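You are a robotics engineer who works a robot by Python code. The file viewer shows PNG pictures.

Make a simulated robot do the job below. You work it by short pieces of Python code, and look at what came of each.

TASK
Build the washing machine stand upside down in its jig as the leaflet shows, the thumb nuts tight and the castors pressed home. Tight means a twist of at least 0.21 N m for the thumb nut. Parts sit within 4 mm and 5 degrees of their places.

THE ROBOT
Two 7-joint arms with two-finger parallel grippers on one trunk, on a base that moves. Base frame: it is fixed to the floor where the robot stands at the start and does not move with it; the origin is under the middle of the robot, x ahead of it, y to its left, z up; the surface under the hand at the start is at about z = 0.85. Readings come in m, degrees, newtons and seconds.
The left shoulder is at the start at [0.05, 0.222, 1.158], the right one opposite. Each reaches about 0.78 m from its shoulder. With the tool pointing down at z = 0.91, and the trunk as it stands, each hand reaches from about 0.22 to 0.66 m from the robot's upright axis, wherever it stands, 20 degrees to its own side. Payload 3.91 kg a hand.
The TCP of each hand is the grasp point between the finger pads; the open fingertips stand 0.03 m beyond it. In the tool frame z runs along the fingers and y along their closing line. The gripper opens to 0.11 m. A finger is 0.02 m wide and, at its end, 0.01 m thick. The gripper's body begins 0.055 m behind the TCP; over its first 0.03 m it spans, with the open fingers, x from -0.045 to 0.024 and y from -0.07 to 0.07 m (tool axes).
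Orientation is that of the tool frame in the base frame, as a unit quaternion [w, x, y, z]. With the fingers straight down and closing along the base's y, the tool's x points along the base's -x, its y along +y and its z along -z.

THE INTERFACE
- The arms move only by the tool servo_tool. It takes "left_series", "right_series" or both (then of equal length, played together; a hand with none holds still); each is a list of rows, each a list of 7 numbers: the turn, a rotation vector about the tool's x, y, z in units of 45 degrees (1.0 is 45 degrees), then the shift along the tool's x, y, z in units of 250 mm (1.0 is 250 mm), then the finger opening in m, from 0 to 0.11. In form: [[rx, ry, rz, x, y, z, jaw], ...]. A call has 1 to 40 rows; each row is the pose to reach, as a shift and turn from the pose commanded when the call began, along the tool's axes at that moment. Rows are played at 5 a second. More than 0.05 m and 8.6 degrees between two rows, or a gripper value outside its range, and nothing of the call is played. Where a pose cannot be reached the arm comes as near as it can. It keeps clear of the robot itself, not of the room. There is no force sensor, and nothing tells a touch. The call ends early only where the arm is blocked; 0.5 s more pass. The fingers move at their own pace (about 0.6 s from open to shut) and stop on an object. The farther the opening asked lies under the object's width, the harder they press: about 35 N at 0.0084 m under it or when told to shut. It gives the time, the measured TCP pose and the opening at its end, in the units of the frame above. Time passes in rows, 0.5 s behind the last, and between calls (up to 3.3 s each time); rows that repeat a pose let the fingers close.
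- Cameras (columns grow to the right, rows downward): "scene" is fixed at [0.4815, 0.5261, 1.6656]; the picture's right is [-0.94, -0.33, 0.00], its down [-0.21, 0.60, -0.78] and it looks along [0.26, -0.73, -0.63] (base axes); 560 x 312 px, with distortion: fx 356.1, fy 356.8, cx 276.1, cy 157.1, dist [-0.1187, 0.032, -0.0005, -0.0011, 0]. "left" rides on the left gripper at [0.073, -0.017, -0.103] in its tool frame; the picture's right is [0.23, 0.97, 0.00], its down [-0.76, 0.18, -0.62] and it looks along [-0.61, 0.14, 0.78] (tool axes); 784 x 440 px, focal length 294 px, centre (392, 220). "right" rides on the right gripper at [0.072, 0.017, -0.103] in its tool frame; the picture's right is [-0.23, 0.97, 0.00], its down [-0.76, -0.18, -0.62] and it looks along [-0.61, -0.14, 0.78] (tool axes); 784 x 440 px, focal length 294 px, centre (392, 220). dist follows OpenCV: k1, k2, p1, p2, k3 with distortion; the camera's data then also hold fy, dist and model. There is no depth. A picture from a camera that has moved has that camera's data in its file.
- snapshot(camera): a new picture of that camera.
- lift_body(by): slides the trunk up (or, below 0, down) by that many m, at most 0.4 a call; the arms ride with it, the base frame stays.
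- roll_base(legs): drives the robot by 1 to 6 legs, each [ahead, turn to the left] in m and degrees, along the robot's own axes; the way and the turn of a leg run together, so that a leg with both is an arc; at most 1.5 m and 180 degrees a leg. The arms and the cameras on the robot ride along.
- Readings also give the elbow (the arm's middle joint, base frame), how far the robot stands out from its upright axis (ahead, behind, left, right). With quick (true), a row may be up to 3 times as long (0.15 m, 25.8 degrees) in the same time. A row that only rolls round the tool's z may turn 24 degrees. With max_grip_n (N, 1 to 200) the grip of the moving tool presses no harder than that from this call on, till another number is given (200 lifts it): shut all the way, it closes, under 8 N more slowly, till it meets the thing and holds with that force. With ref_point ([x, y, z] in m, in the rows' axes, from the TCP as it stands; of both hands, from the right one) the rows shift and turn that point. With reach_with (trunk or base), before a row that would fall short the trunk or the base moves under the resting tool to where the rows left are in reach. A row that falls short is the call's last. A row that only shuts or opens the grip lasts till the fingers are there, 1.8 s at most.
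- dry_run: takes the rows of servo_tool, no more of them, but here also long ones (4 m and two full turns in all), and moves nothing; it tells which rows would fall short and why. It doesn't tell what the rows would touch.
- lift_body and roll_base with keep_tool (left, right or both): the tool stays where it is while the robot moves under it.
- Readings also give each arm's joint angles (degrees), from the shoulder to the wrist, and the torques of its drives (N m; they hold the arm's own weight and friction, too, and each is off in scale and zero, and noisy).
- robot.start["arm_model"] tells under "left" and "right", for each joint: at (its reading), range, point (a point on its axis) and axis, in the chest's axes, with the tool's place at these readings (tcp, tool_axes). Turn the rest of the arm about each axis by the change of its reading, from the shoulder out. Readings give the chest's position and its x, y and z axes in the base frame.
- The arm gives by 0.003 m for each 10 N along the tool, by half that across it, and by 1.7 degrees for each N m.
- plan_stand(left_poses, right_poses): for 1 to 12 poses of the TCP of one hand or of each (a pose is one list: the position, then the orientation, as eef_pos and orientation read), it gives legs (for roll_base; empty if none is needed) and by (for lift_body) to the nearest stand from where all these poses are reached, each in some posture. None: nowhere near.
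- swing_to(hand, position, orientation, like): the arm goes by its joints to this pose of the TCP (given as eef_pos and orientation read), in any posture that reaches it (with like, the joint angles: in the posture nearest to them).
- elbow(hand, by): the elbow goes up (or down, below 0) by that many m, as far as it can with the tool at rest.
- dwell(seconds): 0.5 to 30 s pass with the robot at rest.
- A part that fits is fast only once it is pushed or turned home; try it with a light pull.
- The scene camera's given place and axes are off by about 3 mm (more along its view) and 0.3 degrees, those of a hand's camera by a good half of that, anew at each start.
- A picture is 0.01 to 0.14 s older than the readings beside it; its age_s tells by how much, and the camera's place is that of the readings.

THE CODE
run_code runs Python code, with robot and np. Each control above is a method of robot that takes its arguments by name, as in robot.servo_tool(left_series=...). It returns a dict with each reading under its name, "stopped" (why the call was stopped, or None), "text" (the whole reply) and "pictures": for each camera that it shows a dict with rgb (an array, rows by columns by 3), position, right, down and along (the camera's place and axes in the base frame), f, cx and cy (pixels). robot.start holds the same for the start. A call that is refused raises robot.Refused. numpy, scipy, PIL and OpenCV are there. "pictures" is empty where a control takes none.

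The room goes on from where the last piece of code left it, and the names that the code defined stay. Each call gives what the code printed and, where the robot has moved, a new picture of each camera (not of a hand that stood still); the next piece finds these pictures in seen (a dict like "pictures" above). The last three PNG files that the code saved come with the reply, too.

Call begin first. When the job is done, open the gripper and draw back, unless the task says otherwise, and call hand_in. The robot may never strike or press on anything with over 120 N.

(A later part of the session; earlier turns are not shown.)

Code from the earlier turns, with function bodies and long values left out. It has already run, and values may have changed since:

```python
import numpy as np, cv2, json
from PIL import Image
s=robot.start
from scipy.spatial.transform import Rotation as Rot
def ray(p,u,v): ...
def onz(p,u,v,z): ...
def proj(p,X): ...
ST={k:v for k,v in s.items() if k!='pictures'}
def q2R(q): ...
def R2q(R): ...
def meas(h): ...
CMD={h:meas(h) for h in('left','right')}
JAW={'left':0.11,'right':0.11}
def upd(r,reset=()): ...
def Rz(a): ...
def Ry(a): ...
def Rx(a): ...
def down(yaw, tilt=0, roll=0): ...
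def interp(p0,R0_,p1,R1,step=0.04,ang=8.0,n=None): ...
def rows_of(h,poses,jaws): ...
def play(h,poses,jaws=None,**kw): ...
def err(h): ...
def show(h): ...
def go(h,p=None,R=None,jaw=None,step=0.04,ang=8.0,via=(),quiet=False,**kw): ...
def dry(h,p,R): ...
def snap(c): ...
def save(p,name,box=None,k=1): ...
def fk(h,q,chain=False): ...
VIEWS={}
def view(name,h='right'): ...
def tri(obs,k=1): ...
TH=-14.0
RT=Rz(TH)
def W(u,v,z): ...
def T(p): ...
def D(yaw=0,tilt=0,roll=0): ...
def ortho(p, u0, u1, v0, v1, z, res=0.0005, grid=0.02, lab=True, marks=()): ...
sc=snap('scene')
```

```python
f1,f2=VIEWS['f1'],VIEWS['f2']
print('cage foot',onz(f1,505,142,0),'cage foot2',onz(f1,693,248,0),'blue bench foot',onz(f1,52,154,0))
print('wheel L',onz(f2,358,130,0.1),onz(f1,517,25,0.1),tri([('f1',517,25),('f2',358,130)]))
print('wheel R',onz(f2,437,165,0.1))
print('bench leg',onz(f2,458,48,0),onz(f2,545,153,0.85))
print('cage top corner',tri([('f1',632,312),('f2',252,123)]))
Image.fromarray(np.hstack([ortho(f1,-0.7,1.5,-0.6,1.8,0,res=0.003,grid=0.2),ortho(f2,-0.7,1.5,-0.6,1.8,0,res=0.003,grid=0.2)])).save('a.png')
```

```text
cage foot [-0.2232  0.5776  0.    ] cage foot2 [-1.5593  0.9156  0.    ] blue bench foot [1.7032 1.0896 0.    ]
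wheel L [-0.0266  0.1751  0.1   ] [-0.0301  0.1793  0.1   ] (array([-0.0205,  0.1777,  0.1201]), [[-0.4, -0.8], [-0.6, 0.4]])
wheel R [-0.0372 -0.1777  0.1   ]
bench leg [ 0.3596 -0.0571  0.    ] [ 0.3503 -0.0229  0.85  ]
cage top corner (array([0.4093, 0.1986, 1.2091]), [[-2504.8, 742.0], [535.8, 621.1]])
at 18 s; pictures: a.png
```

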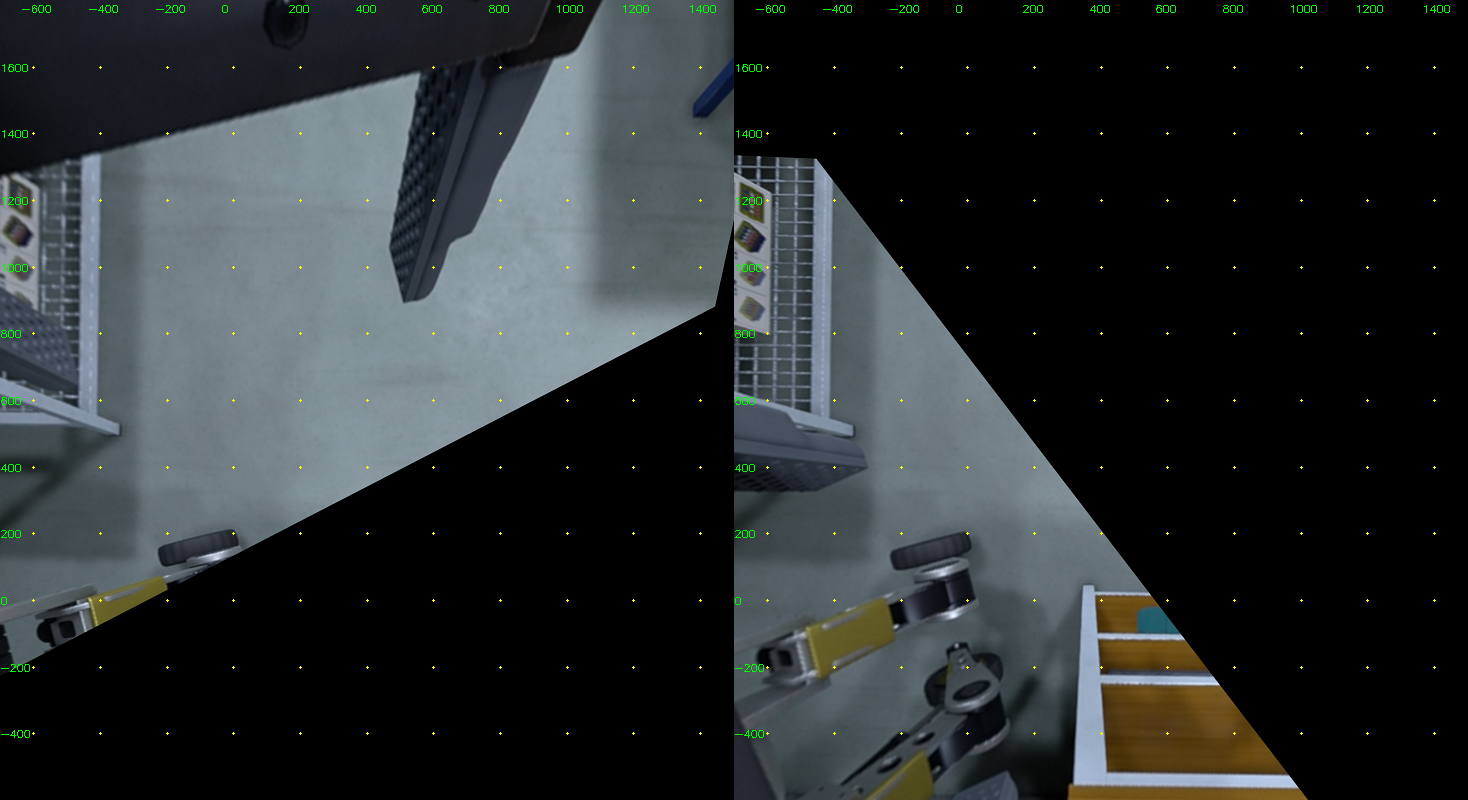

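```python
go('left',[0.35,0.1,1.15],down(0,0))
go('right',[0.33,-0.17,1.15],down(0,0))
def base():
    x,y,h=ST['robot x, y, heading'];t=T([x,y,0]);return np.array([t[0],t[1],h-TH])
def roll(legs,**kw):
    r=robot.roll_base(legs=[[float(a),float(b)] for a,b in legs],**kw);upd(r,('left','right'))
    print('base(T)',base(),'out',ST['stands out'],'t',ST['time']);return r
print(ST['stands out'])
r=roll([[0,61],[0.35,0]])
print(r['text'])
```

```text
left pos [0.3528 0.1276 1.1388] err mm [  2.8  27.6 -11.2] deg [ -0.4   0.4 -48.3] w 0.1101 q [163.7, 17.3, -146.2, 111.7, -25.0, 66.2, 173.0] t 22.1
right pos [ 0.3293 -0.1712  1.1516] err mm [-0.7 -1.2  1.6] deg [ 0.   0.1 -0.3] w 0.1099 q [114.6, 48.1, -79.9, 117.5, -61.2, 106.6, -104.5] t 23.0
[0.414, 0.293, 0.366, 0.494]
base(T) [ 0.098   0.3363 73.8   ] out [0.413, 0.293, 0.366, 0.494] t 28.0
time: 28.0
left_eef_pos: [0.2443, 0.6724, 1.1389]
left_orientation: [-0.002, -0.099, 0.995, -0.004]
left_width: 0.1101
left_joint angles: [163.8, 17.3, -146.1, 111.6, -25.0, 66.3, 172.9]
left_joint torques: [8.67, -0.28, 2.13, -4.32, 0.04, -0.16, -0.03]
left_elbow: [-0.009, 0.5818, 1.4273]
right_eef_pos: [0.4901, 0.5015, 1.1505]
right_orientation: [-0.001, -0.501, 0.866, -0.001]
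right_width: 0.1099
right_joint angles: [114.4, 48.1, -79.7, 117.6, -61.1, 106.5, -104.9]
right_joint torques: [9.34, -0.8, 4.73, -2.2, -0.04, -0.07, 0.05]
right_elbow: [0.6712, 0.2941, 1.2482]
trunk travel left (down, up): [-0.4, 0.083]
robot x, y, heading: [0.1764, 0.3026, 59.8]
stands out: [0.413, 0.293, 0.366, 0.494]
chest position: [0.1762, 0.3044, 1.1563]
chest axes: [[0.5028, 0.8644, 0.0006], [-0.8644, 0.5028, 0.0], [-0.0003, -0.0005, 1.0]]
at 28 s; pictures: scene, right, left
```

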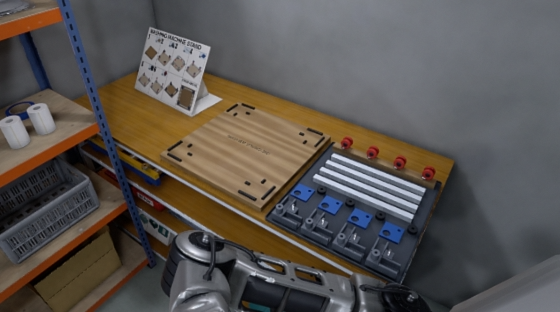

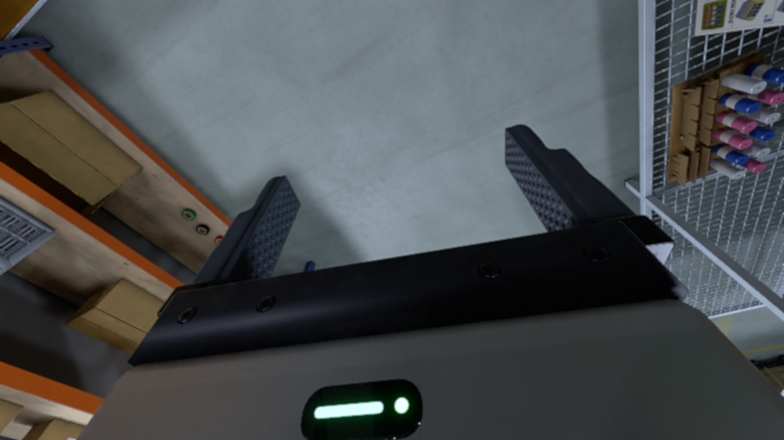

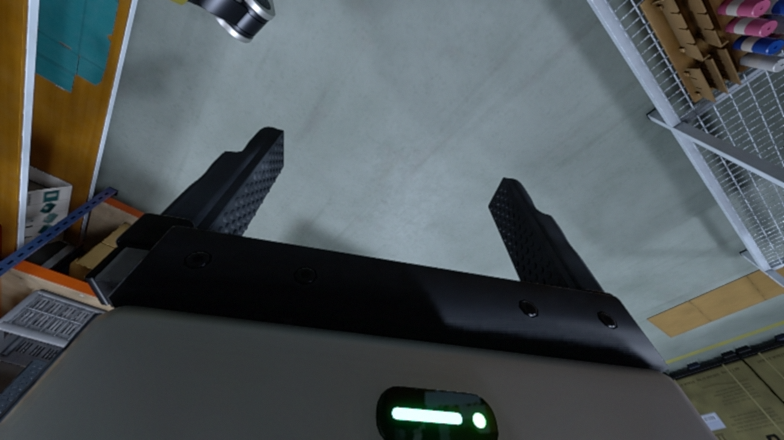

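```python
def play(h,poses,jaws=None,tol=(12,6),**kw):
    if jaws is None: jaws=[JAW[h]]*len(poses)
    i=0;r=None
    while i<len(poses):
        n=0
        while i+n<len(poses) and n<40 and np.degrees(Rot.from_matrix(CMD[h][1].T@poses[i+n][1]).magnitude())<165: n+=1
        ch=poses[i:i+n];js=jaws[i:i+n]
        r=robot.servo_tool(**{h+'_series':rows_of(h,ch,js)},**kw);upd(r)
        JAW[h]=js[-1]
        CMD[h]=(np.array(ch[-1][0]),ch[-1][1]);i+=n
        e,a=err(h)
        head=r['text'].split('time:')[0]
        if head.strip(): print('NOTE:',head)
        if r.get('stopped') or np.linalg.norm(e)>tol[0] or np.linalg.norm(a)>tol[1]:
            print('FELL SHORT',e,a);print(r['text'][:1500]);CMD[h]=meas(h);raise RuntimeError('short')
    return r
def chest(): return np.array(ST['chest position']),np.array(ST['chest axes']).T
def swingq(h,q):
    P,Tt=fk(h,q);c,Rc=chest()
    r=robot.swing_to(hand=h,position=[float(x) for x in c+Rc@P],orientation=R2q(Rc@Tt),like=[float(x) for x in q]);upd(r,(h,));show(h);return r
r=roll([[0.45,-74]])
print(fk('left',[-10,12,0,25,0,0,0]))
try:
    swingq('left',[-10,12,0,25,0,0,0])
except robot.Refused as e: print(e)
print(ST['stands out'])
```

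```text
base(T) [0.4318 0.5875 0.4   ] out [0.413, 0.293, 0.366, 0.494] t 31.7
(array([ 0.1252,  0.3758, -0.7475]), array([[-0.9643,  0.0358,  0.2623],
       [ 0.0876,  0.9782,  0.1885],
       [-0.2498,  0.2047, -0.9464]]))
it found no way there; nothing moved
[0.413, 0.293, 0.366, 0.494]
at 32 s; pictures: scene, right, left
```

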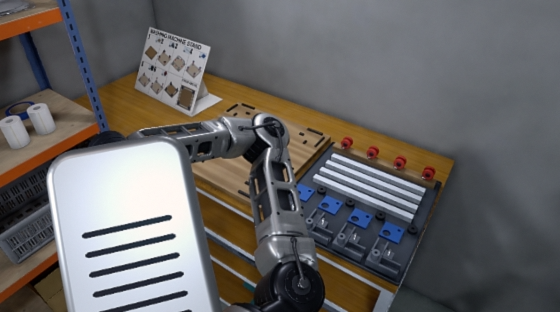

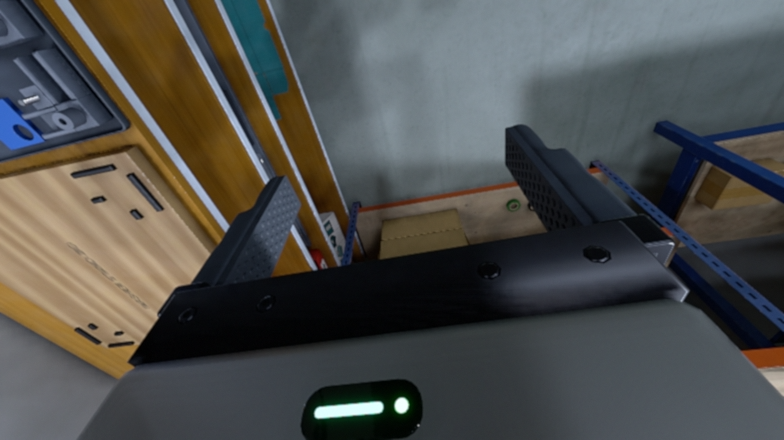

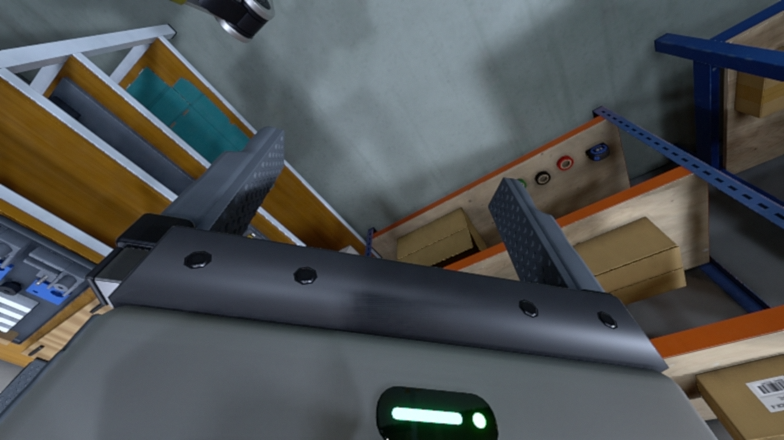

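```python
def spin(h,deg,step=20,**kw):
    # turn about the tool's own z
    p,R=CMD[h];n=max(1,int(np.ceil(abs(deg)/step)))
    return play(h,[(p,R@Rz(deg*i/n)) for i in range(1,n+1)],**kw)
spin('left',200);show('left')
for q in([110,25,-90,95,-60,80,-60],[70,25,-55,90,-35,45,-30],[35,20,-25,70,-15,20,-10],[10,15,-10,45,0,0,0],[-10,12,0,25,0,0,0]):
    try: swingq('left',q)
    except robot.Refused as e: print(q,e)
print(ST['stands out'])
```

```text
left pos [0.9378 0.5059 1.1374] err mm [ 3.  -0.2 -1.5] deg [ 0.2  0.2 -0.2] w 0.1101 q [125.4, 39.1, -97.3, 111.5, -58.4, 94.5, 3.5] t 34.7
left pos [0.9568 0.3736 1.1138] err mm [0. 0. 0.] deg [0. 0. 0.] w 0.1101 q [108.0, 24.7, -87.5, 94.6, -61.8, 81.9, -59.4] t 36.6
left pos [0.9899 0.3012 1.2131] err mm [0. 0. 0.] deg [0. 0. 0.] w 0.1101 q [109.3, 29.4, -111.0, 89.9, 38.7, 46.1, -80.4] t 39.3
left pos [1.2453 0.466  1.0175] err mm [0. 0. 0.] deg [0. 0. 0.] w 0.1101 q [54.7, 36.0, -70.0, 69.8, 66.8, 32.0, -61.2] t 42.0
left pos [1.1223 0.6717 0.5834] err mm [0. 0. 0.] deg [0. 0. 0.] w 0.1101 q [10.2, 15.1, -10.6, 44.5, 12.9, 0.5, -12.6] t 44.3
left pos [0.7754 0.8024 0.4106] err mm [0. 0. 0.] deg [0. 0. 0.] w 0.1101 q [-9.9, 12.2, -0.7, 25.0, 11.9, -0.1, -11.2] t 46.2
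[0.374, 0.293, 0.447, 0.494]
at 46 s; pictures: scene, left
```

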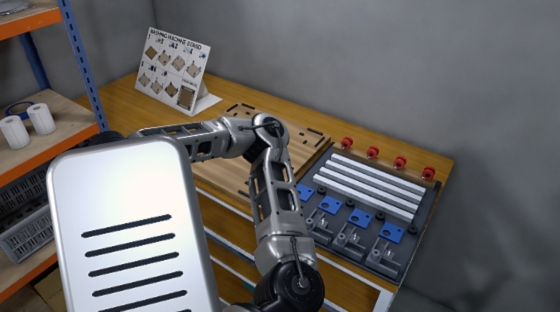

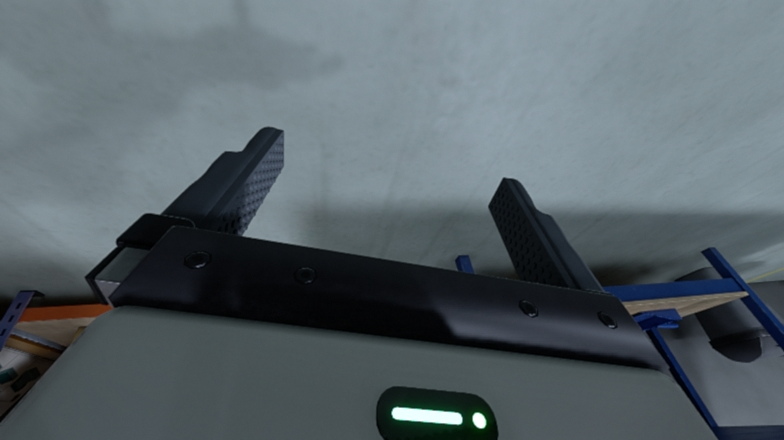

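```python
r=roll([[0,-21],[0.58,0]])
sc=snap('scene');save(sc,'a.png',(100,0,560,312),3)
```

```text
base(T) [  0.9664   0.3885 -20.6   ] out [0.373, 0.293, 0.447, 0.494] t 50.7
at 51 s; pictures: scene, right, left, a.png
```

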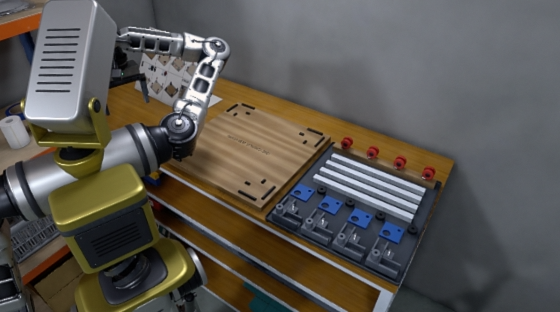

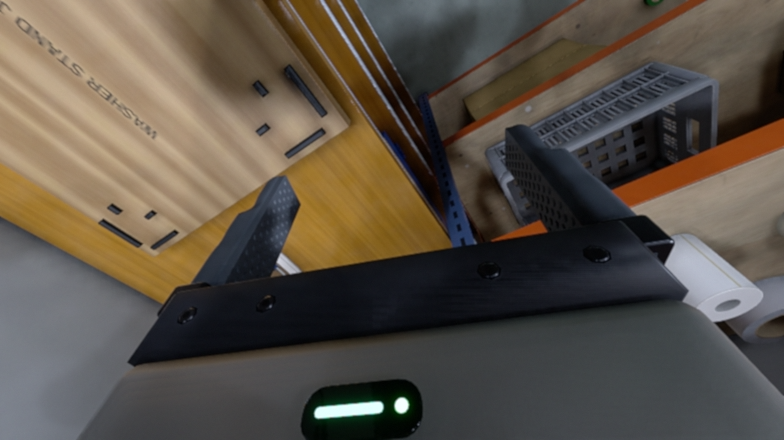

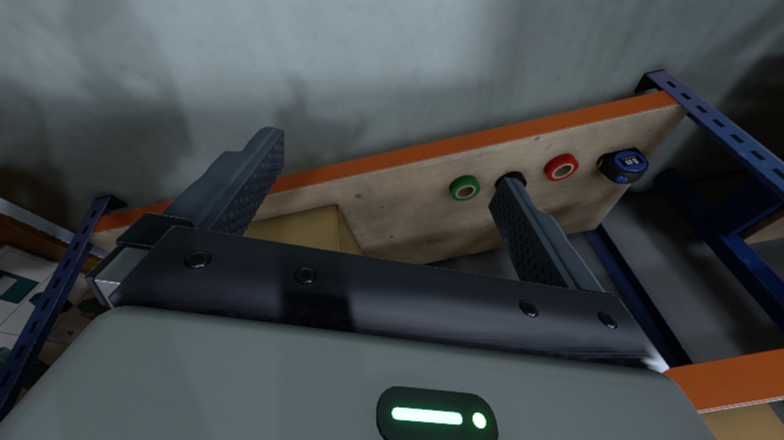

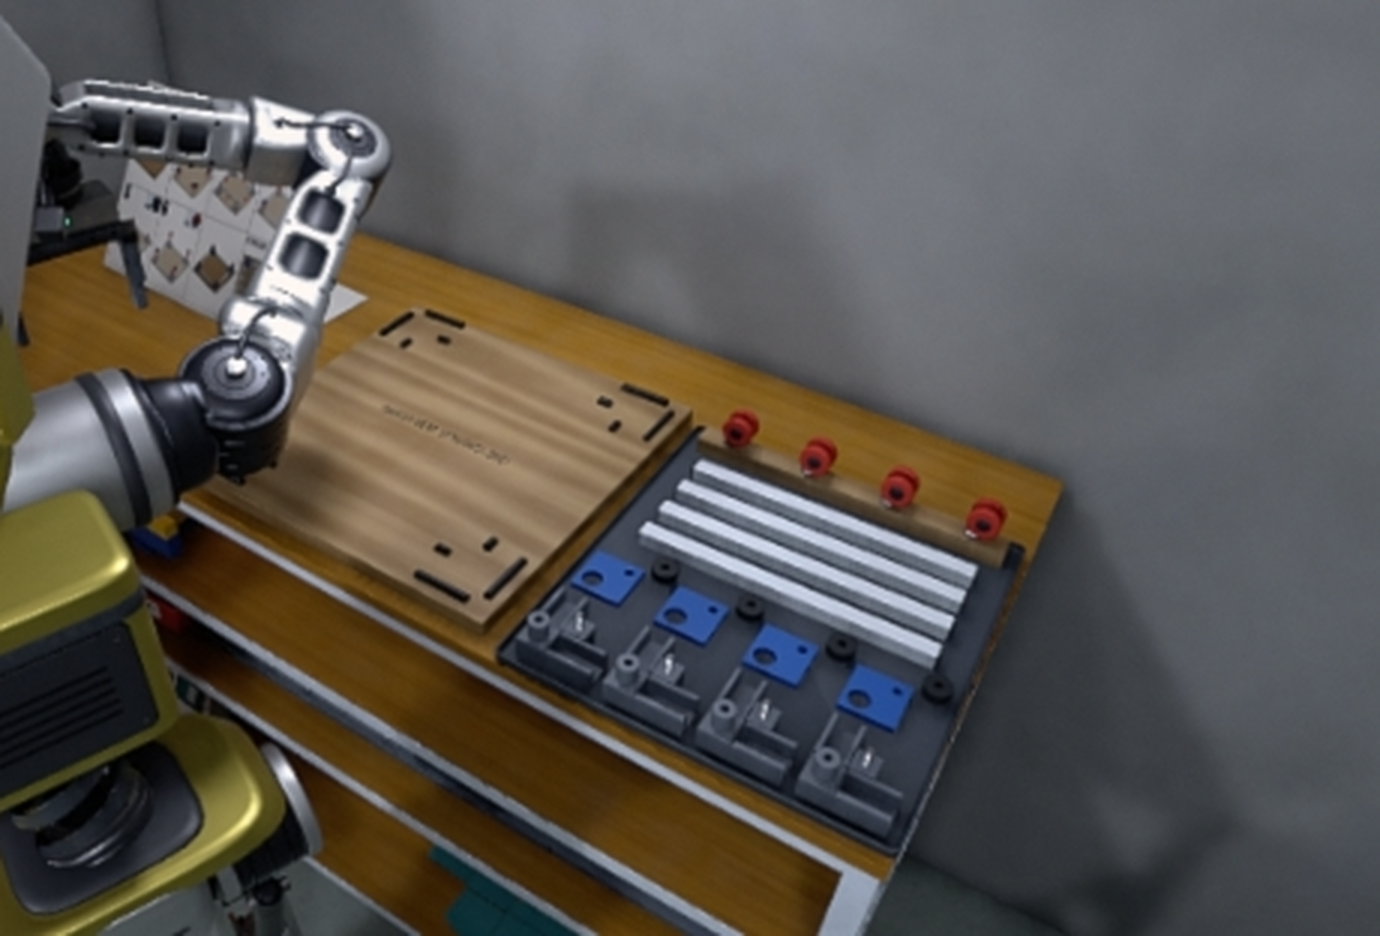

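```python
sc0=s['pictures']['scene']
BL=onz(sc0,405/3-.33,263/3-.33,.85);BR=onz(sc0,575/3-.33,350/3-.33,.85)
ex=(BR-BL)/np.linalg.norm(BR-BL)
def onplane(p,u,v,P,n):
    o,d=ray(p,u,v);return o+d*((P-o)@n)/(d@n)
TL=onplane(sc0,448/3-.33,80/3-.33,BL,ex);TR=onplane(sc0,632/3-.33,140/3-.33,BR,ex)
print(T(BL),T(BR),T(TL),T(TR))
print(T(meas('right')[0]))
print(dry('right',W(1.33,-0.03,1.13),D(-45,35)))
go('right',W(1.33,-0.03,1.13),D(-45,35));p=view('L1')
Image.fromarray(p['rgb'][::-1,::-1]).resize((1568,880),Image.LANCZOS).save('a.png')
```

```text
[ 1.7718 -0.2791  0.85  ] [ 1.3452 -0.2398  0.85  ] [ 1.7581 -0.4277  1.1113] [ 1.3315 -0.3883  1.1127]
[1.2104 0.1097 1.151 ]
every row is in reach
right pos [ 1.2852 -0.3513  1.1283] err mm [ 2.  -0.4 -1.7] deg [-0.  -0.3  0.1] w 0.1099 q [113.6, 53.3, -93.9, 111.5, -106.2, 93.1, -100.5] t 52.4
at 52 s; pictures: scene, right, a.png
```

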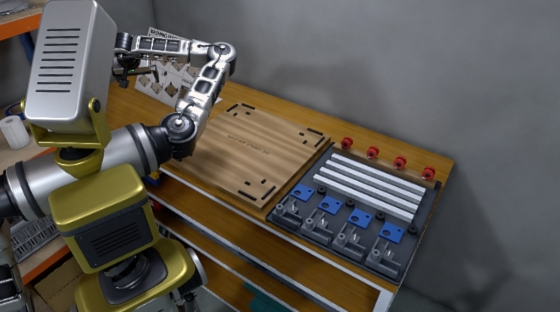

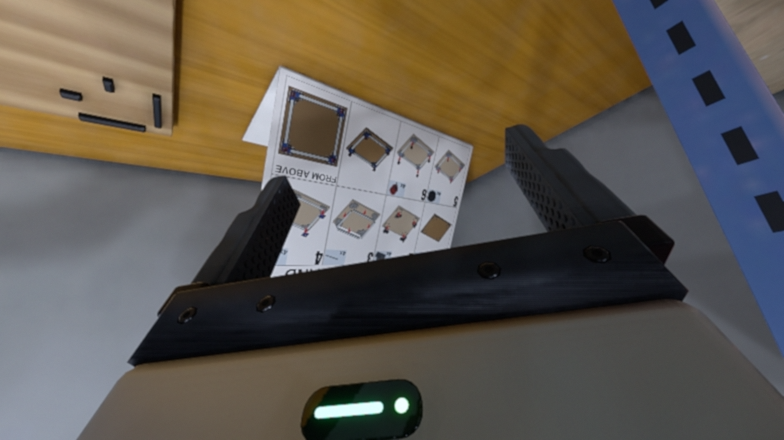

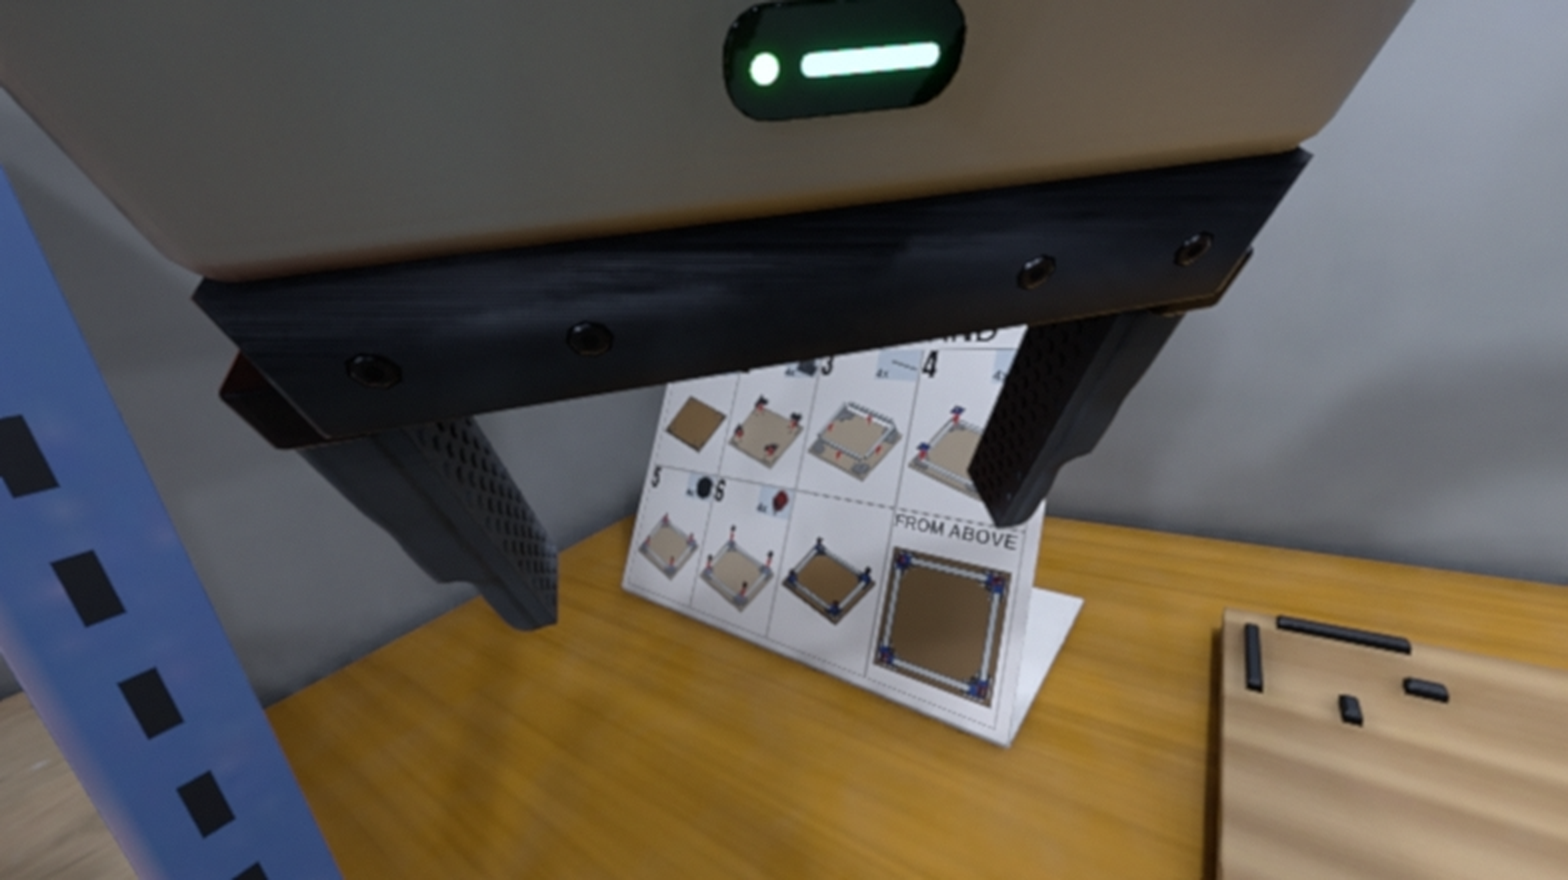

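```python
p=VIEWS['L1'];BR=onz(p,279,67,.85);BL=onz(p,473,145,.85);print(T(BL),T(BR))
ex=(BR-BL)/np.linalg.norm(BR-BL);back=np.cross([0,0,1],ex);up=back*0.5+np.array([0,0,.866]);print(T(back))
def rect(p,x0,x1,y0,y1,res=0.0003):
    X,Y=np.meshgrid(np.arange(x0,x1,res),np.arange(y1,y0,-res));P=BL+X.reshape(-1,1)*ex+Y.reshape(-1,1)*up
    px=proj(p,P).astype(np.float32);return cv2.remap(p['rgb'],px[:,0].reshape(X.shape),px[:,1].reshape(X.shape),cv2.INTER_CUBIC)
go('right',W(1.41,-0.25,1.09),D(-70,45),via=[(W(1.35,-0.15,1.12),D(-60,45))]);p=view('L2');Image.fromarray(rect(p,0,.43,0,.3)).save('a.png')
print(dry('right',W(1.55,-0.27,1.09),D(-60,45)))
```

```text
[ 1.7658 -0.2798  0.85  ] [ 1.3465 -0.2495  0.85  ]
[-0.0722 -0.9974  0.    ]
right pos [ 1.3092 -0.5838  1.0882] err mm [ 1.6 -0.1 -1.8] deg [-0.2  0.2  0.3] w 0.1099 q [102.3, 42.9, -99.6, 62.8, -124.0, 77.1, -108.0] t 54.6
right hand would fall short: row 3, 4 (row 3: the arm is stretched; short by 0.025 m and 2.0 degrees; no clear posture reaches the last pose from here; it does with the base 0.1 m ahead and 0.0 to the left; with reach_with the robot looks for a place from which the rows are in reach)
at 55 s; pictures: scene, right, a.png
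```

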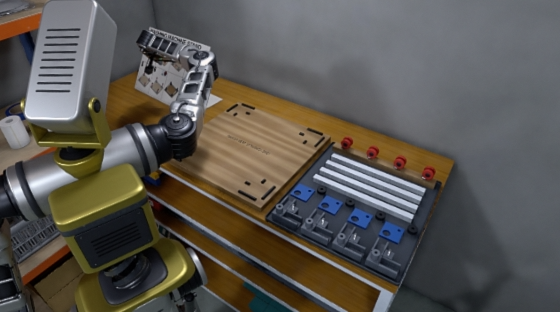

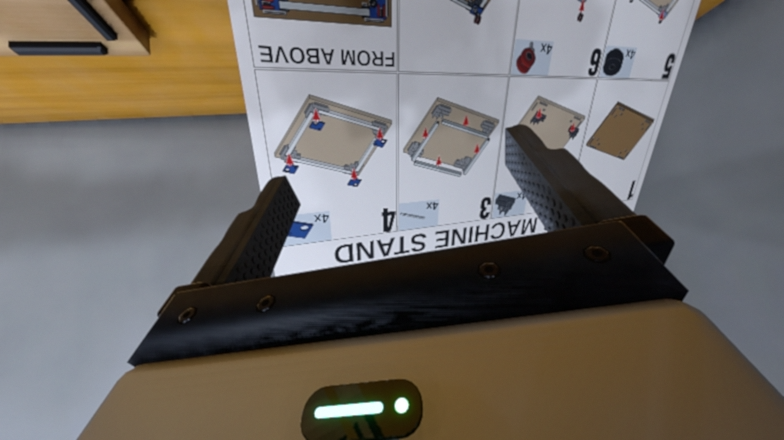

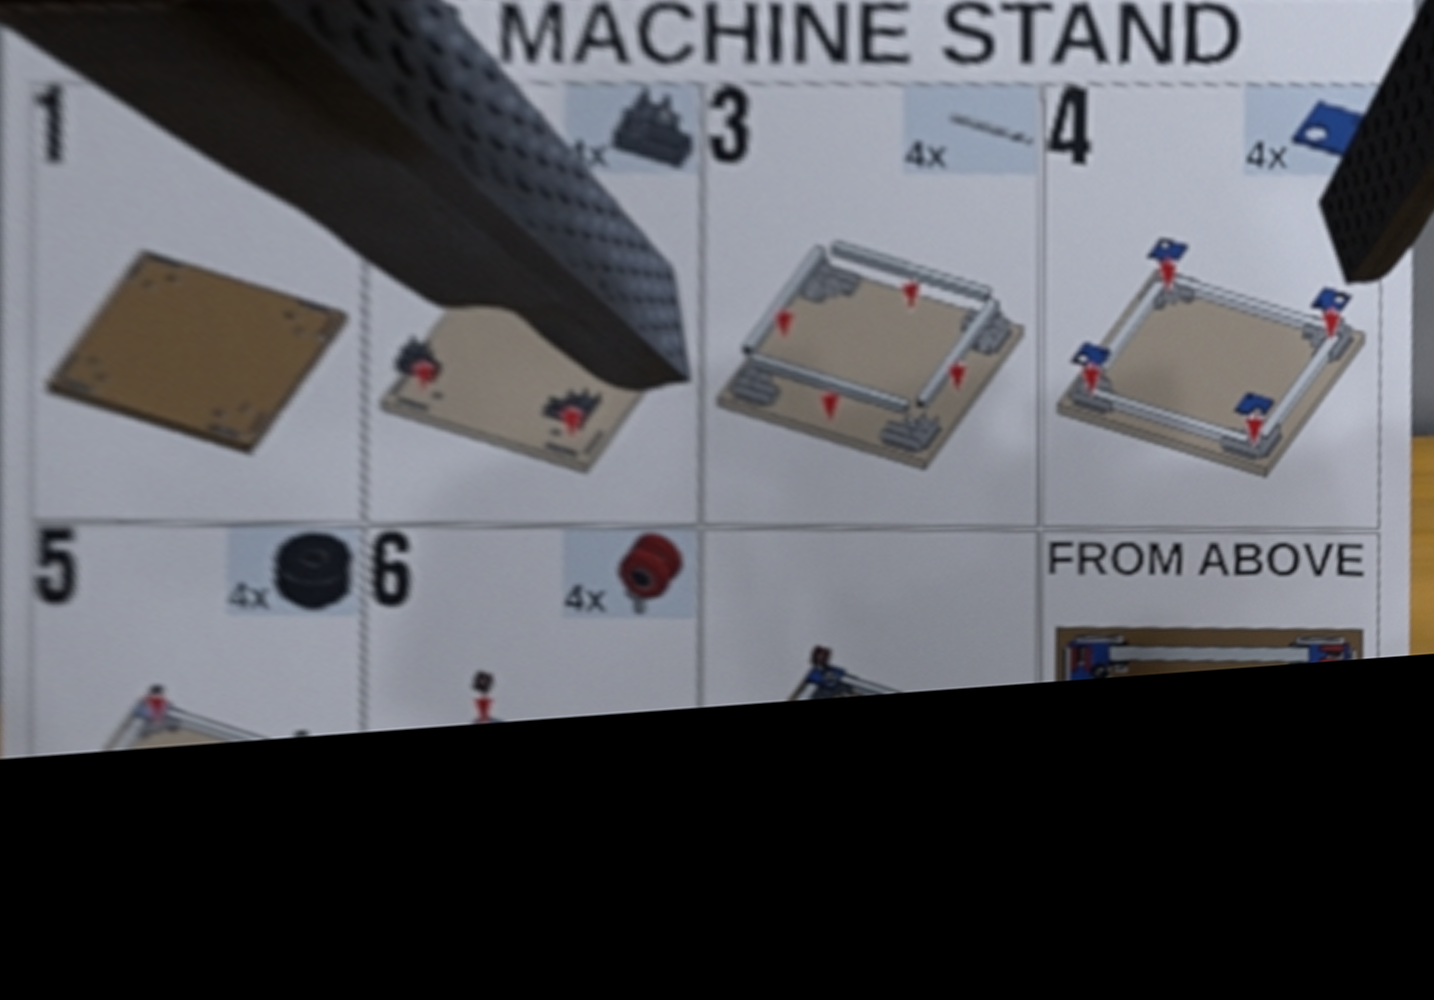

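```python
go('right',W(1.41,-0.19,0.97),D(-70,40),via=[(W(1.41,-0.19,1.05),D(-70,42))]);p=view('L3');Image.fromarray(rect(p,0,.43,0,.17)).save('a.png')
Image.fromarray(rect(p,0.3,.43,0.01,.14,0.00015)).save('b.png')
```

```text
right pos [ 1.3222 -0.5259  0.9687] err mm [ 0.  -0.4 -1.3] deg [ 0.2  0.  -0. ] w 0.1099 q [93.5, 42.3, -104.7, 72.2, -124.5, 74.0, -91.8] t 55.9
at 56 s; pictures: scene, right, a.png, b.png
```

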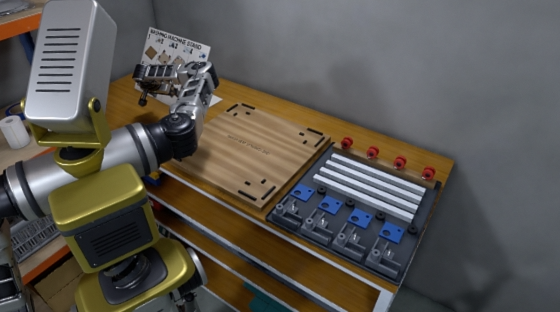

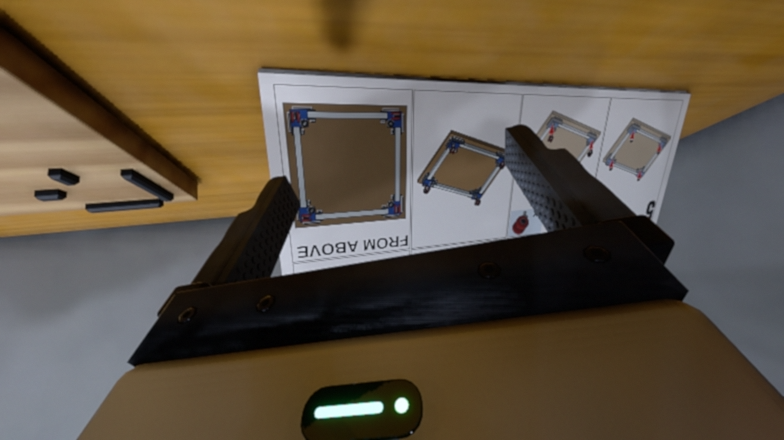

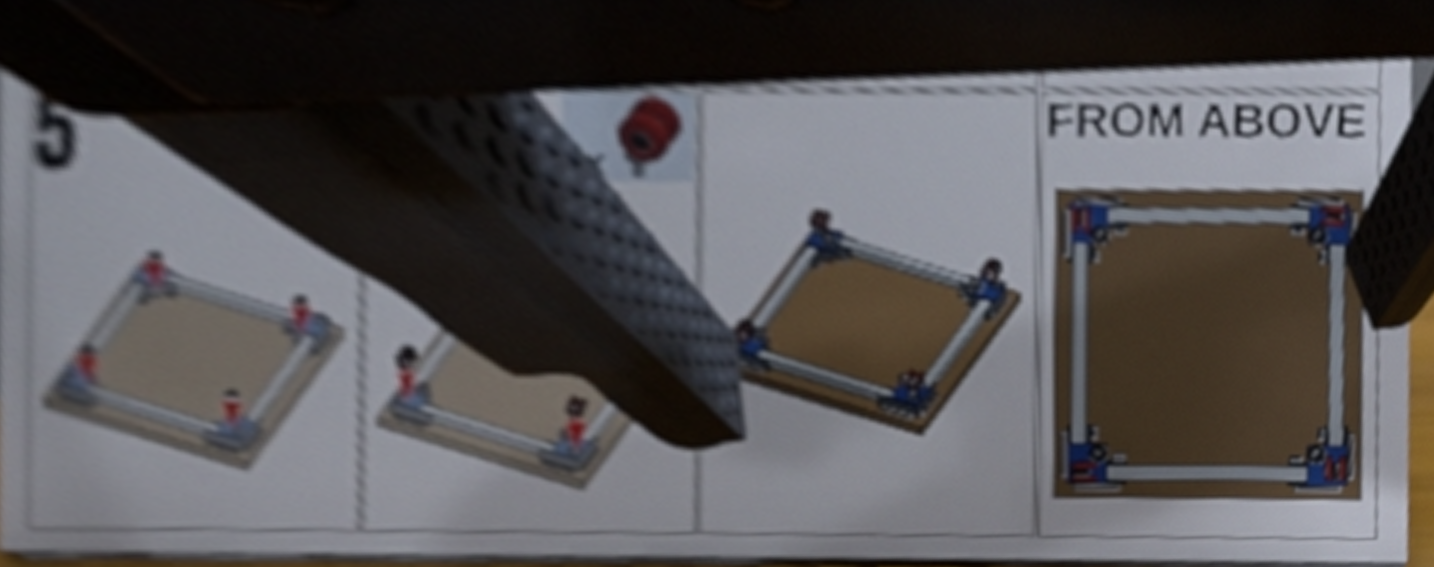

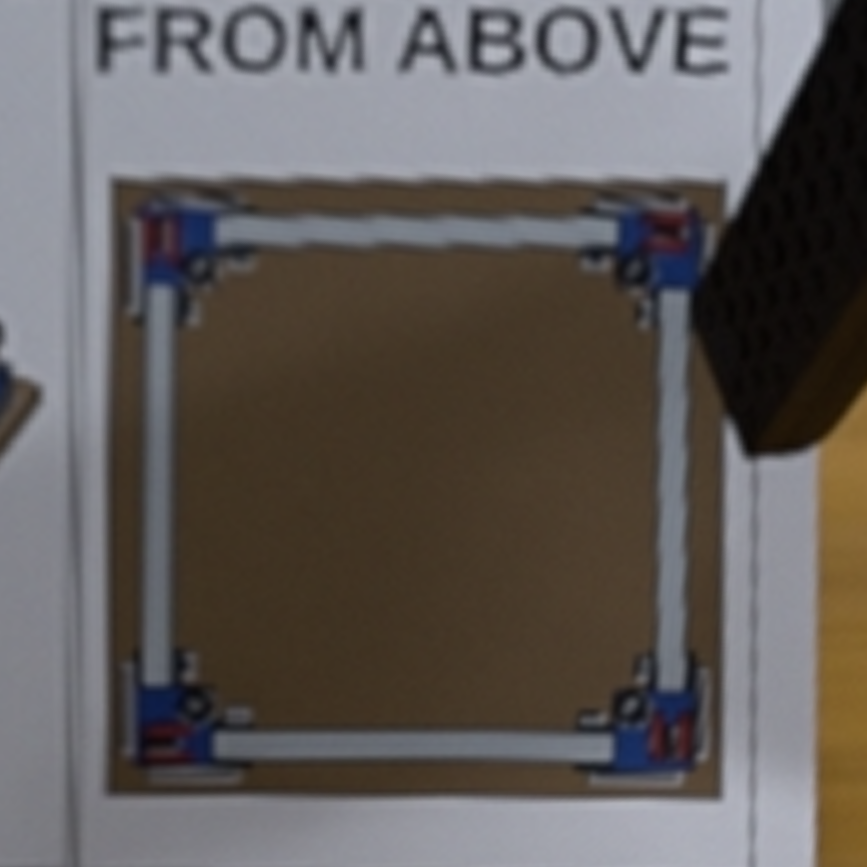

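```python
def yaw_of(R):
    x=RT.T@R[:,0];return np.degrees(np.arctan2(-x[1],-x[0]))
def goT(u,v,z,yaw=None,tilt=0,jaw=None,h='right',step=0.04,quiet=False,**kw):
    # straight move, yaw taken the way that keeps joint 7 in range
    p0,Rc=CMD[h];p1=W(u,v,z)
    y0=yaw_of(Rc)
    if yaw is None: yaw=y0
    dy=(yaw-y0+180)%360-180
    q7=ST[h+'_joint angles'][6];sg=1 if h=='left' else 1
    cand=[d for d in(dy,dy-360,dy+360) if abs(q7+J7S[h]*d)<168] or [dy]
    dy=min(cand,key=abs)
    Ra=Rz(-y0-TH)@Rc;Rb=Rz(-yaw-TH)@D(yaw,tilt)
    rv=Rot.from_matrix(Ra.T@Rb).as_rotvec()
    n=max(1,int(np.ceil(max(np.linalg.norm(p1-p0)/step,(abs(dy)+np.degrees(np.linalg.norm(rv)))/8.2))))
    poses=[(p0+(p1-p0)*i/n,Rz(y0+TH+dy*i/n)@Ra@Rot.from_rotvec(rv*i/n).as_matrix()) for i in range(1,n+1)]
    r=play(h,poses,[JAW[h] if jaw is None else jaw]*n,**kw)
    if not quiet: showT(h)
    return r
def showT(h='right'):
    e,a=err(h);p,R=meas(h)
    print(h,'T',np.round(T(p)*1000,1),'yaw',round(yaw_of(R),1),'err',np.round(T(e),1),np.round(T(a),1),'w',ST[h+'_width'],'q',np.round(ST[h+'_joint angles']).astype(int))
J7S={'right':-1,'left':1}
goT(1.3,-0.12,1.03,-70,20)
goT(1.19,-0.05,0.96,-90);view('j1')
goT(1.19,-0.05,0.96,-60);view('j1b')
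```

```text
right T [1301.7 -119.  1029.8] yaw -69.7 err [ 1.7  1.  -0.2] [ 0.1 -0.3  0.4] w 0.1099 q [ 102   60  -97   99 -104   92  -93]
right T [1189.6  -49.7  958.6] yaw -90.1 err [-0.4  0.3 -1.4] [-0.1 -0.1 -0.1] w 0.1099 q [ 93  76 -95 119 -90  88 -68]
right T [1191.9  -49.1  959.9] yaw -59.8 err [ 1.9  0.9 -0.1] [ 0.2 -0.2  0.2] w 0.1099 q [ 92  76 -94 119 -90  88 -99]
at 60 s; pictures: scene, right
```

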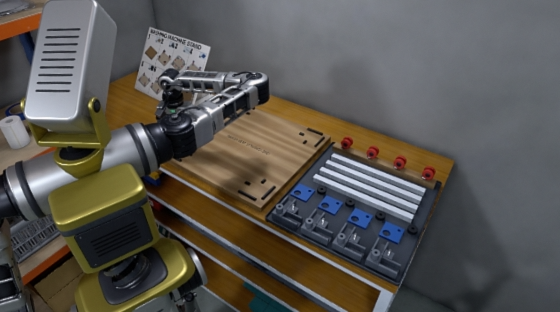

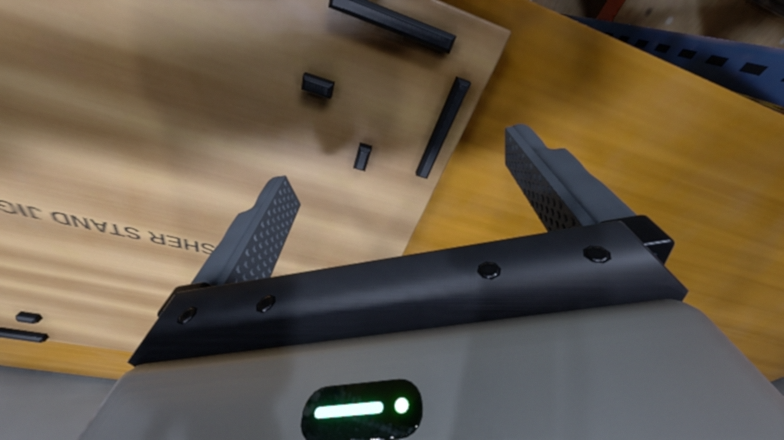

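```python
goT(1.19,-0.03,0.93,-135);view('j2')
goT(1.19,-0.03,0.93,-180);view('j3')
goT(1.19,-0.03,0.93,-225);view('j4')
goT(1.19,-0.03,0.93,-270);view('j5')
goT(1.20,-0.02,0.93,-310);view('j6')
save(np.vstack([VIEWS[n]['rgb'][:260,100:700] for n in('j2','j4','j6')]),'a.png',None,2)
```

```text
right T [1192.2  -29.3  930.7] yaw -134.9 err [2.2 0.7 0.7] [-0.1  0.1  0.1] w 0.1099 q [ 91  74 -99 121 -94  83 -19]
right T [1191.7  -29.1  929.8] yaw 179.9 err [ 1.7  0.9 -0.2] [ 0.2  0.  -0.1] w 0.1099 q [ 88  74 -97 121 -94  83  26]
right T [1191.5  -29.1  929.9] yaw 134.8 err [ 1.5  0.9 -0.1] [ 0.3 -0.1 -0.2] w 0.1099 q [ 89  75 -97 121 -94  83  71]
right T [1191.5  -29.1  930.2] yaw 90.1 err [1.5 0.9 0.2] [-0.   0.   0.1] w 0.1099 q [ 89  74 -97 121 -94  83 116]
right T [1201.9  -19.6  930.2] yaw 50.1 err [1.9 0.4 0.2] [-0.1 -0.1  0.1] w 0.1099 q [ 87  72 -95 120 -95  84 158]
at 68 s; pictures: scene, right, a.png
```

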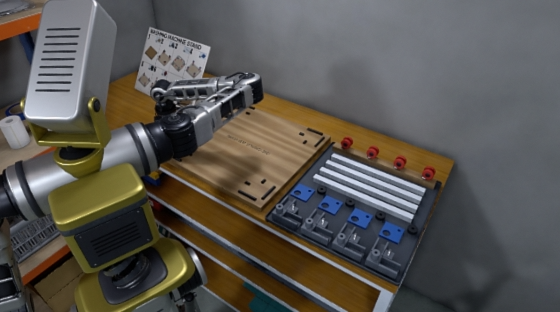

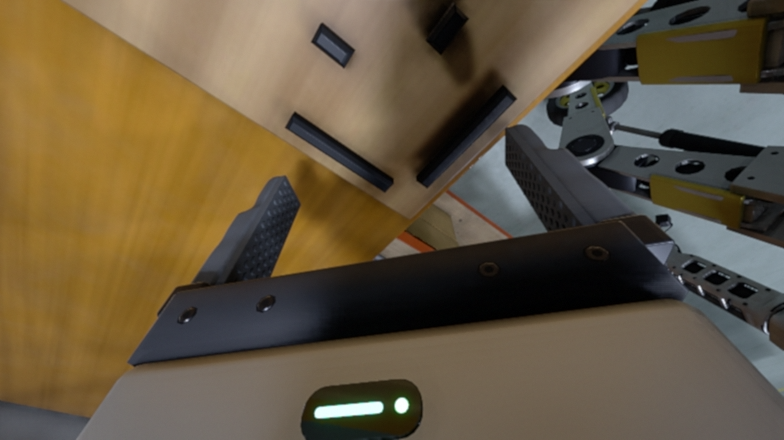

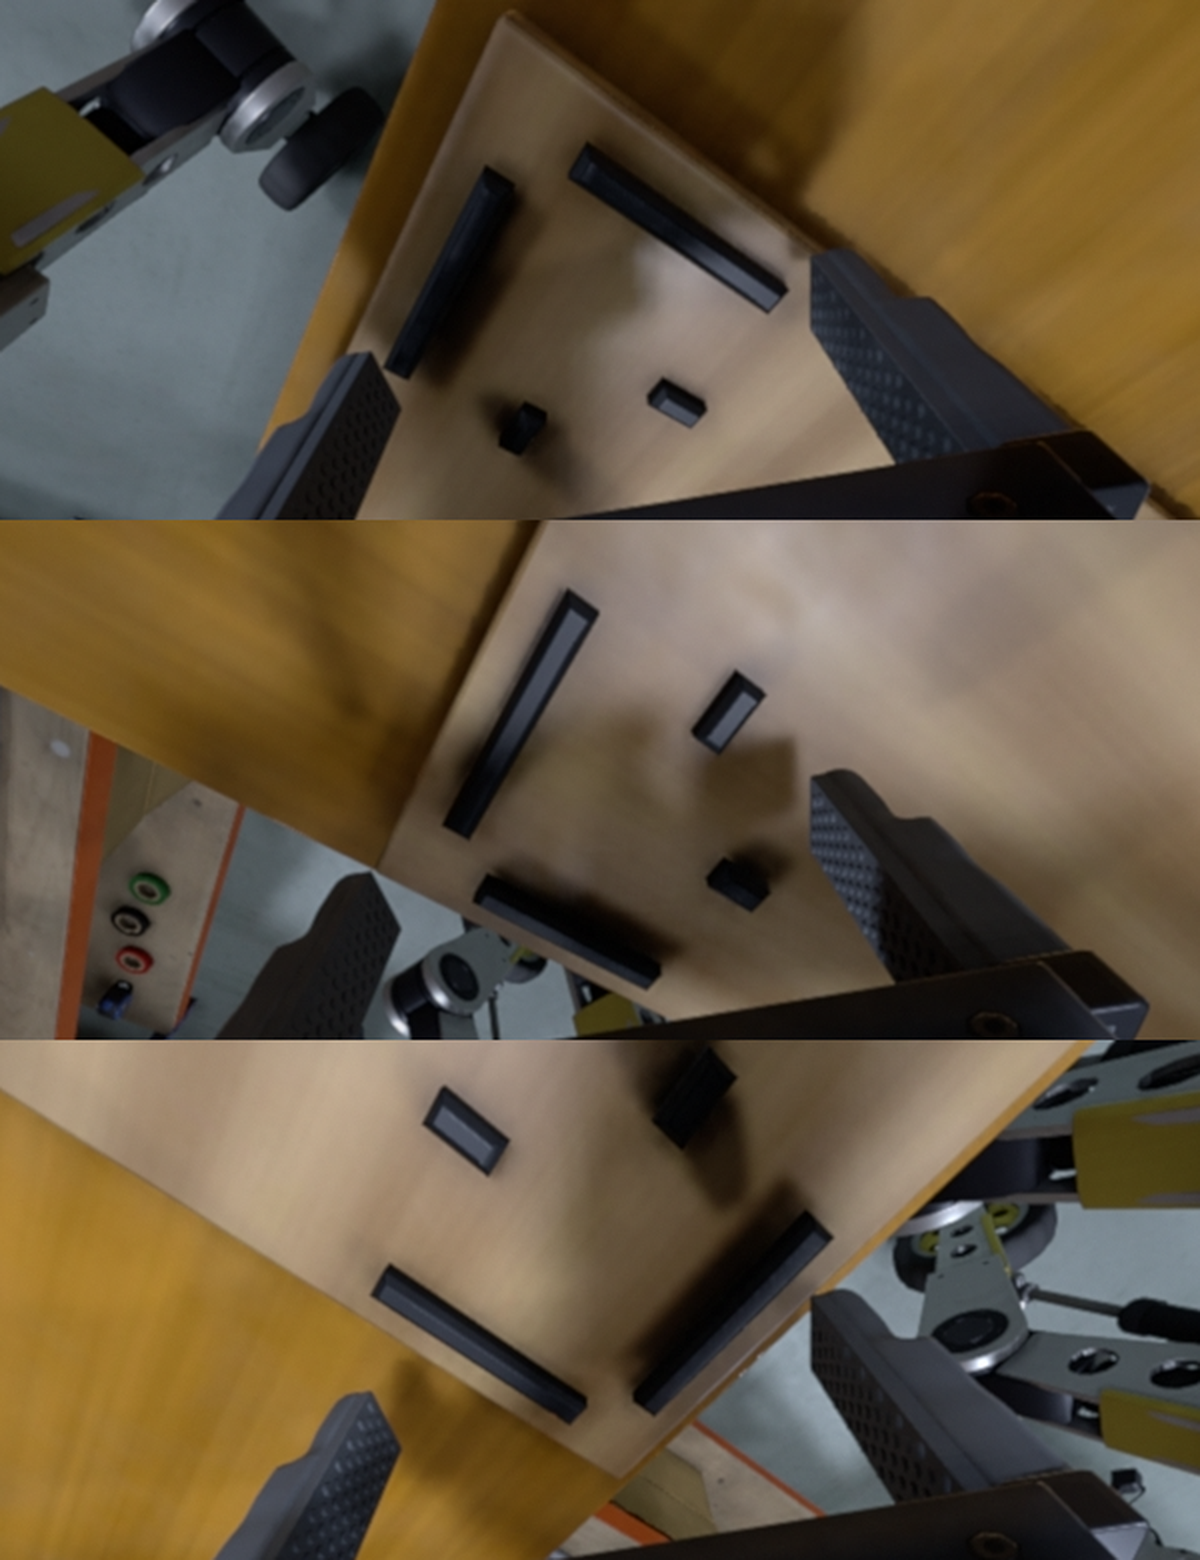

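```python
goT(1.18,-0.2,0.98,-180);view('j7')
goT(1.15,-0.35,0.94,-90);view('j8')
goT(1.17,-0.34,0.94,-50);view('j8b')
goT(1.0,-0.3,1.05,-90);view('j9')
goT(0.86,-0.37,0.94,-120);view('j10')
goT(0.85,-0.36,0.94,-200);view('j11')
goT(0.85,-0.1,0.96,-230);view('j12')
save(np.vstack([VIEWS[n]['rgb'][:260] for n in('j8','j9','j10','j12')]),'a.png',None,1)
```

```text
right T [1181.9 -198.5  978.7] yaw 180.0 err [ 1.9  1.5 -1.3] [ 0.3  0.  -0. ] w 0.1099 q [ 93  80 -91  91 -89  92  -9]
right T [1151.9 -348.9  938.2] yaw -89.6 err [ 1.9  1.1 -1.8] [0.3 0.  0.4] w 0.1099 q [  87   68  -92   44  -87   86 -135]
right T [1172.1 -339.1  939.3] yaw -49.9 err [ 2.1  0.9 -0.7] [ 0.1 -0.   0.1] w 0.1099 q [  88   66  -95   46  -86   85 -172]
right T [1001.  -298.7 1048.4] yaw -90.0 err [ 1.   1.3 -1.6] [-0.2 -0.3  0. ] w 0.1099 q [ 104   99  -85   81  -95  108 -130]
right T [ 861.1 -369.6  938.2] yaw -119.7 err [ 1.1  0.4 -1.8] [ 0.2 -0.   0.3] w 0.1099 q [  99  104 -102   55  -90   87 -130]
right T [ 851.6 -359.9  937.5] yaw 159.8 err [ 1.6  0.1 -2.5] [ 0.1 -0.1 -0.2] w 0.1099 q [ 100  108 -101   60  -92   88  -48]
FELL SHORT [ -3.5592 -23.6368  -3.1   ] [ 0.0365 -0.1579  2.6621]
time: 83.5
left_eef_pos: [1.3486, 0.3786, 0.4112]
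left_orientation: [0.153, 0.325, 0.932, 0.056]
left_width: 0.1101
left_joint angles: [-9.7, 12.3, -1.0, 24.6, 12.1, 0.0, -11.2]
left_joint torques: [0.85, 3.34, 0.61, 0.93, 0.0, 0.32, -0.07]
left_elbow: [1.2138, 0.3618, 0.8666]
right_eef_pos: [0.797, -0.3263, 0.9569]
right_orientation: [-0.001, 0.86, -0.51, 0.001]
right_width: 0.1099
right_joint angles: [74.9, 146.7, -90.8, 127.4, -85.3, 75.0, 6.4]
right_joint torques: [-3.57, 2.97, 4.76, -0.88, 0.03, 0.03, -0.03]
right_elbow: [0.6548, -0.0868, 1.2209]
right hand out of reach, approached as far as the arm can: row 7 (row 7: joint 2 at its end (1 is at the shoulder); short by 0.023 m and 3.0 degrees)
right joints allow a turn about the tool's z of: [160.0, -170.0]
trunk travel left (down, up): [-0.4, 0.082]
robot x, y, heading: [1.0321, 0.143, -34.6]
stands out: [0.293, 0.293, 0.447, 0.589]
chest position: [1.0307, 0.1424, 1.1576]
chest axes: [[0.8209, -0.5711, 0.0002], [0.5711, 0.8209, 0.0001], [-0.0002, 0.0001, 1.0]]
Traceback (most recent call last):
  File "code19", line 8, in <module>
    goT(0.85,-0.1,0.96,-230);view('j12')
    ~~~^^^^^^^^^^^^^^^^^^^^^
  File "code17", line 17, in goT
    r=play(h,poses,[JAW[h] if jaw is None else jaw]*n,**kw)
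  File "code11", line 16, in play
    print('FELL SHORT',e,a);print(r['text'][:1500]);CMD[h]=meas(h);raise RuntimeError('short')
                                                                   ^^^^^^^^^^^^^^^^^^^^^^^^^^^
RuntimeError: short
at 83 s; pictures: scene, right
```

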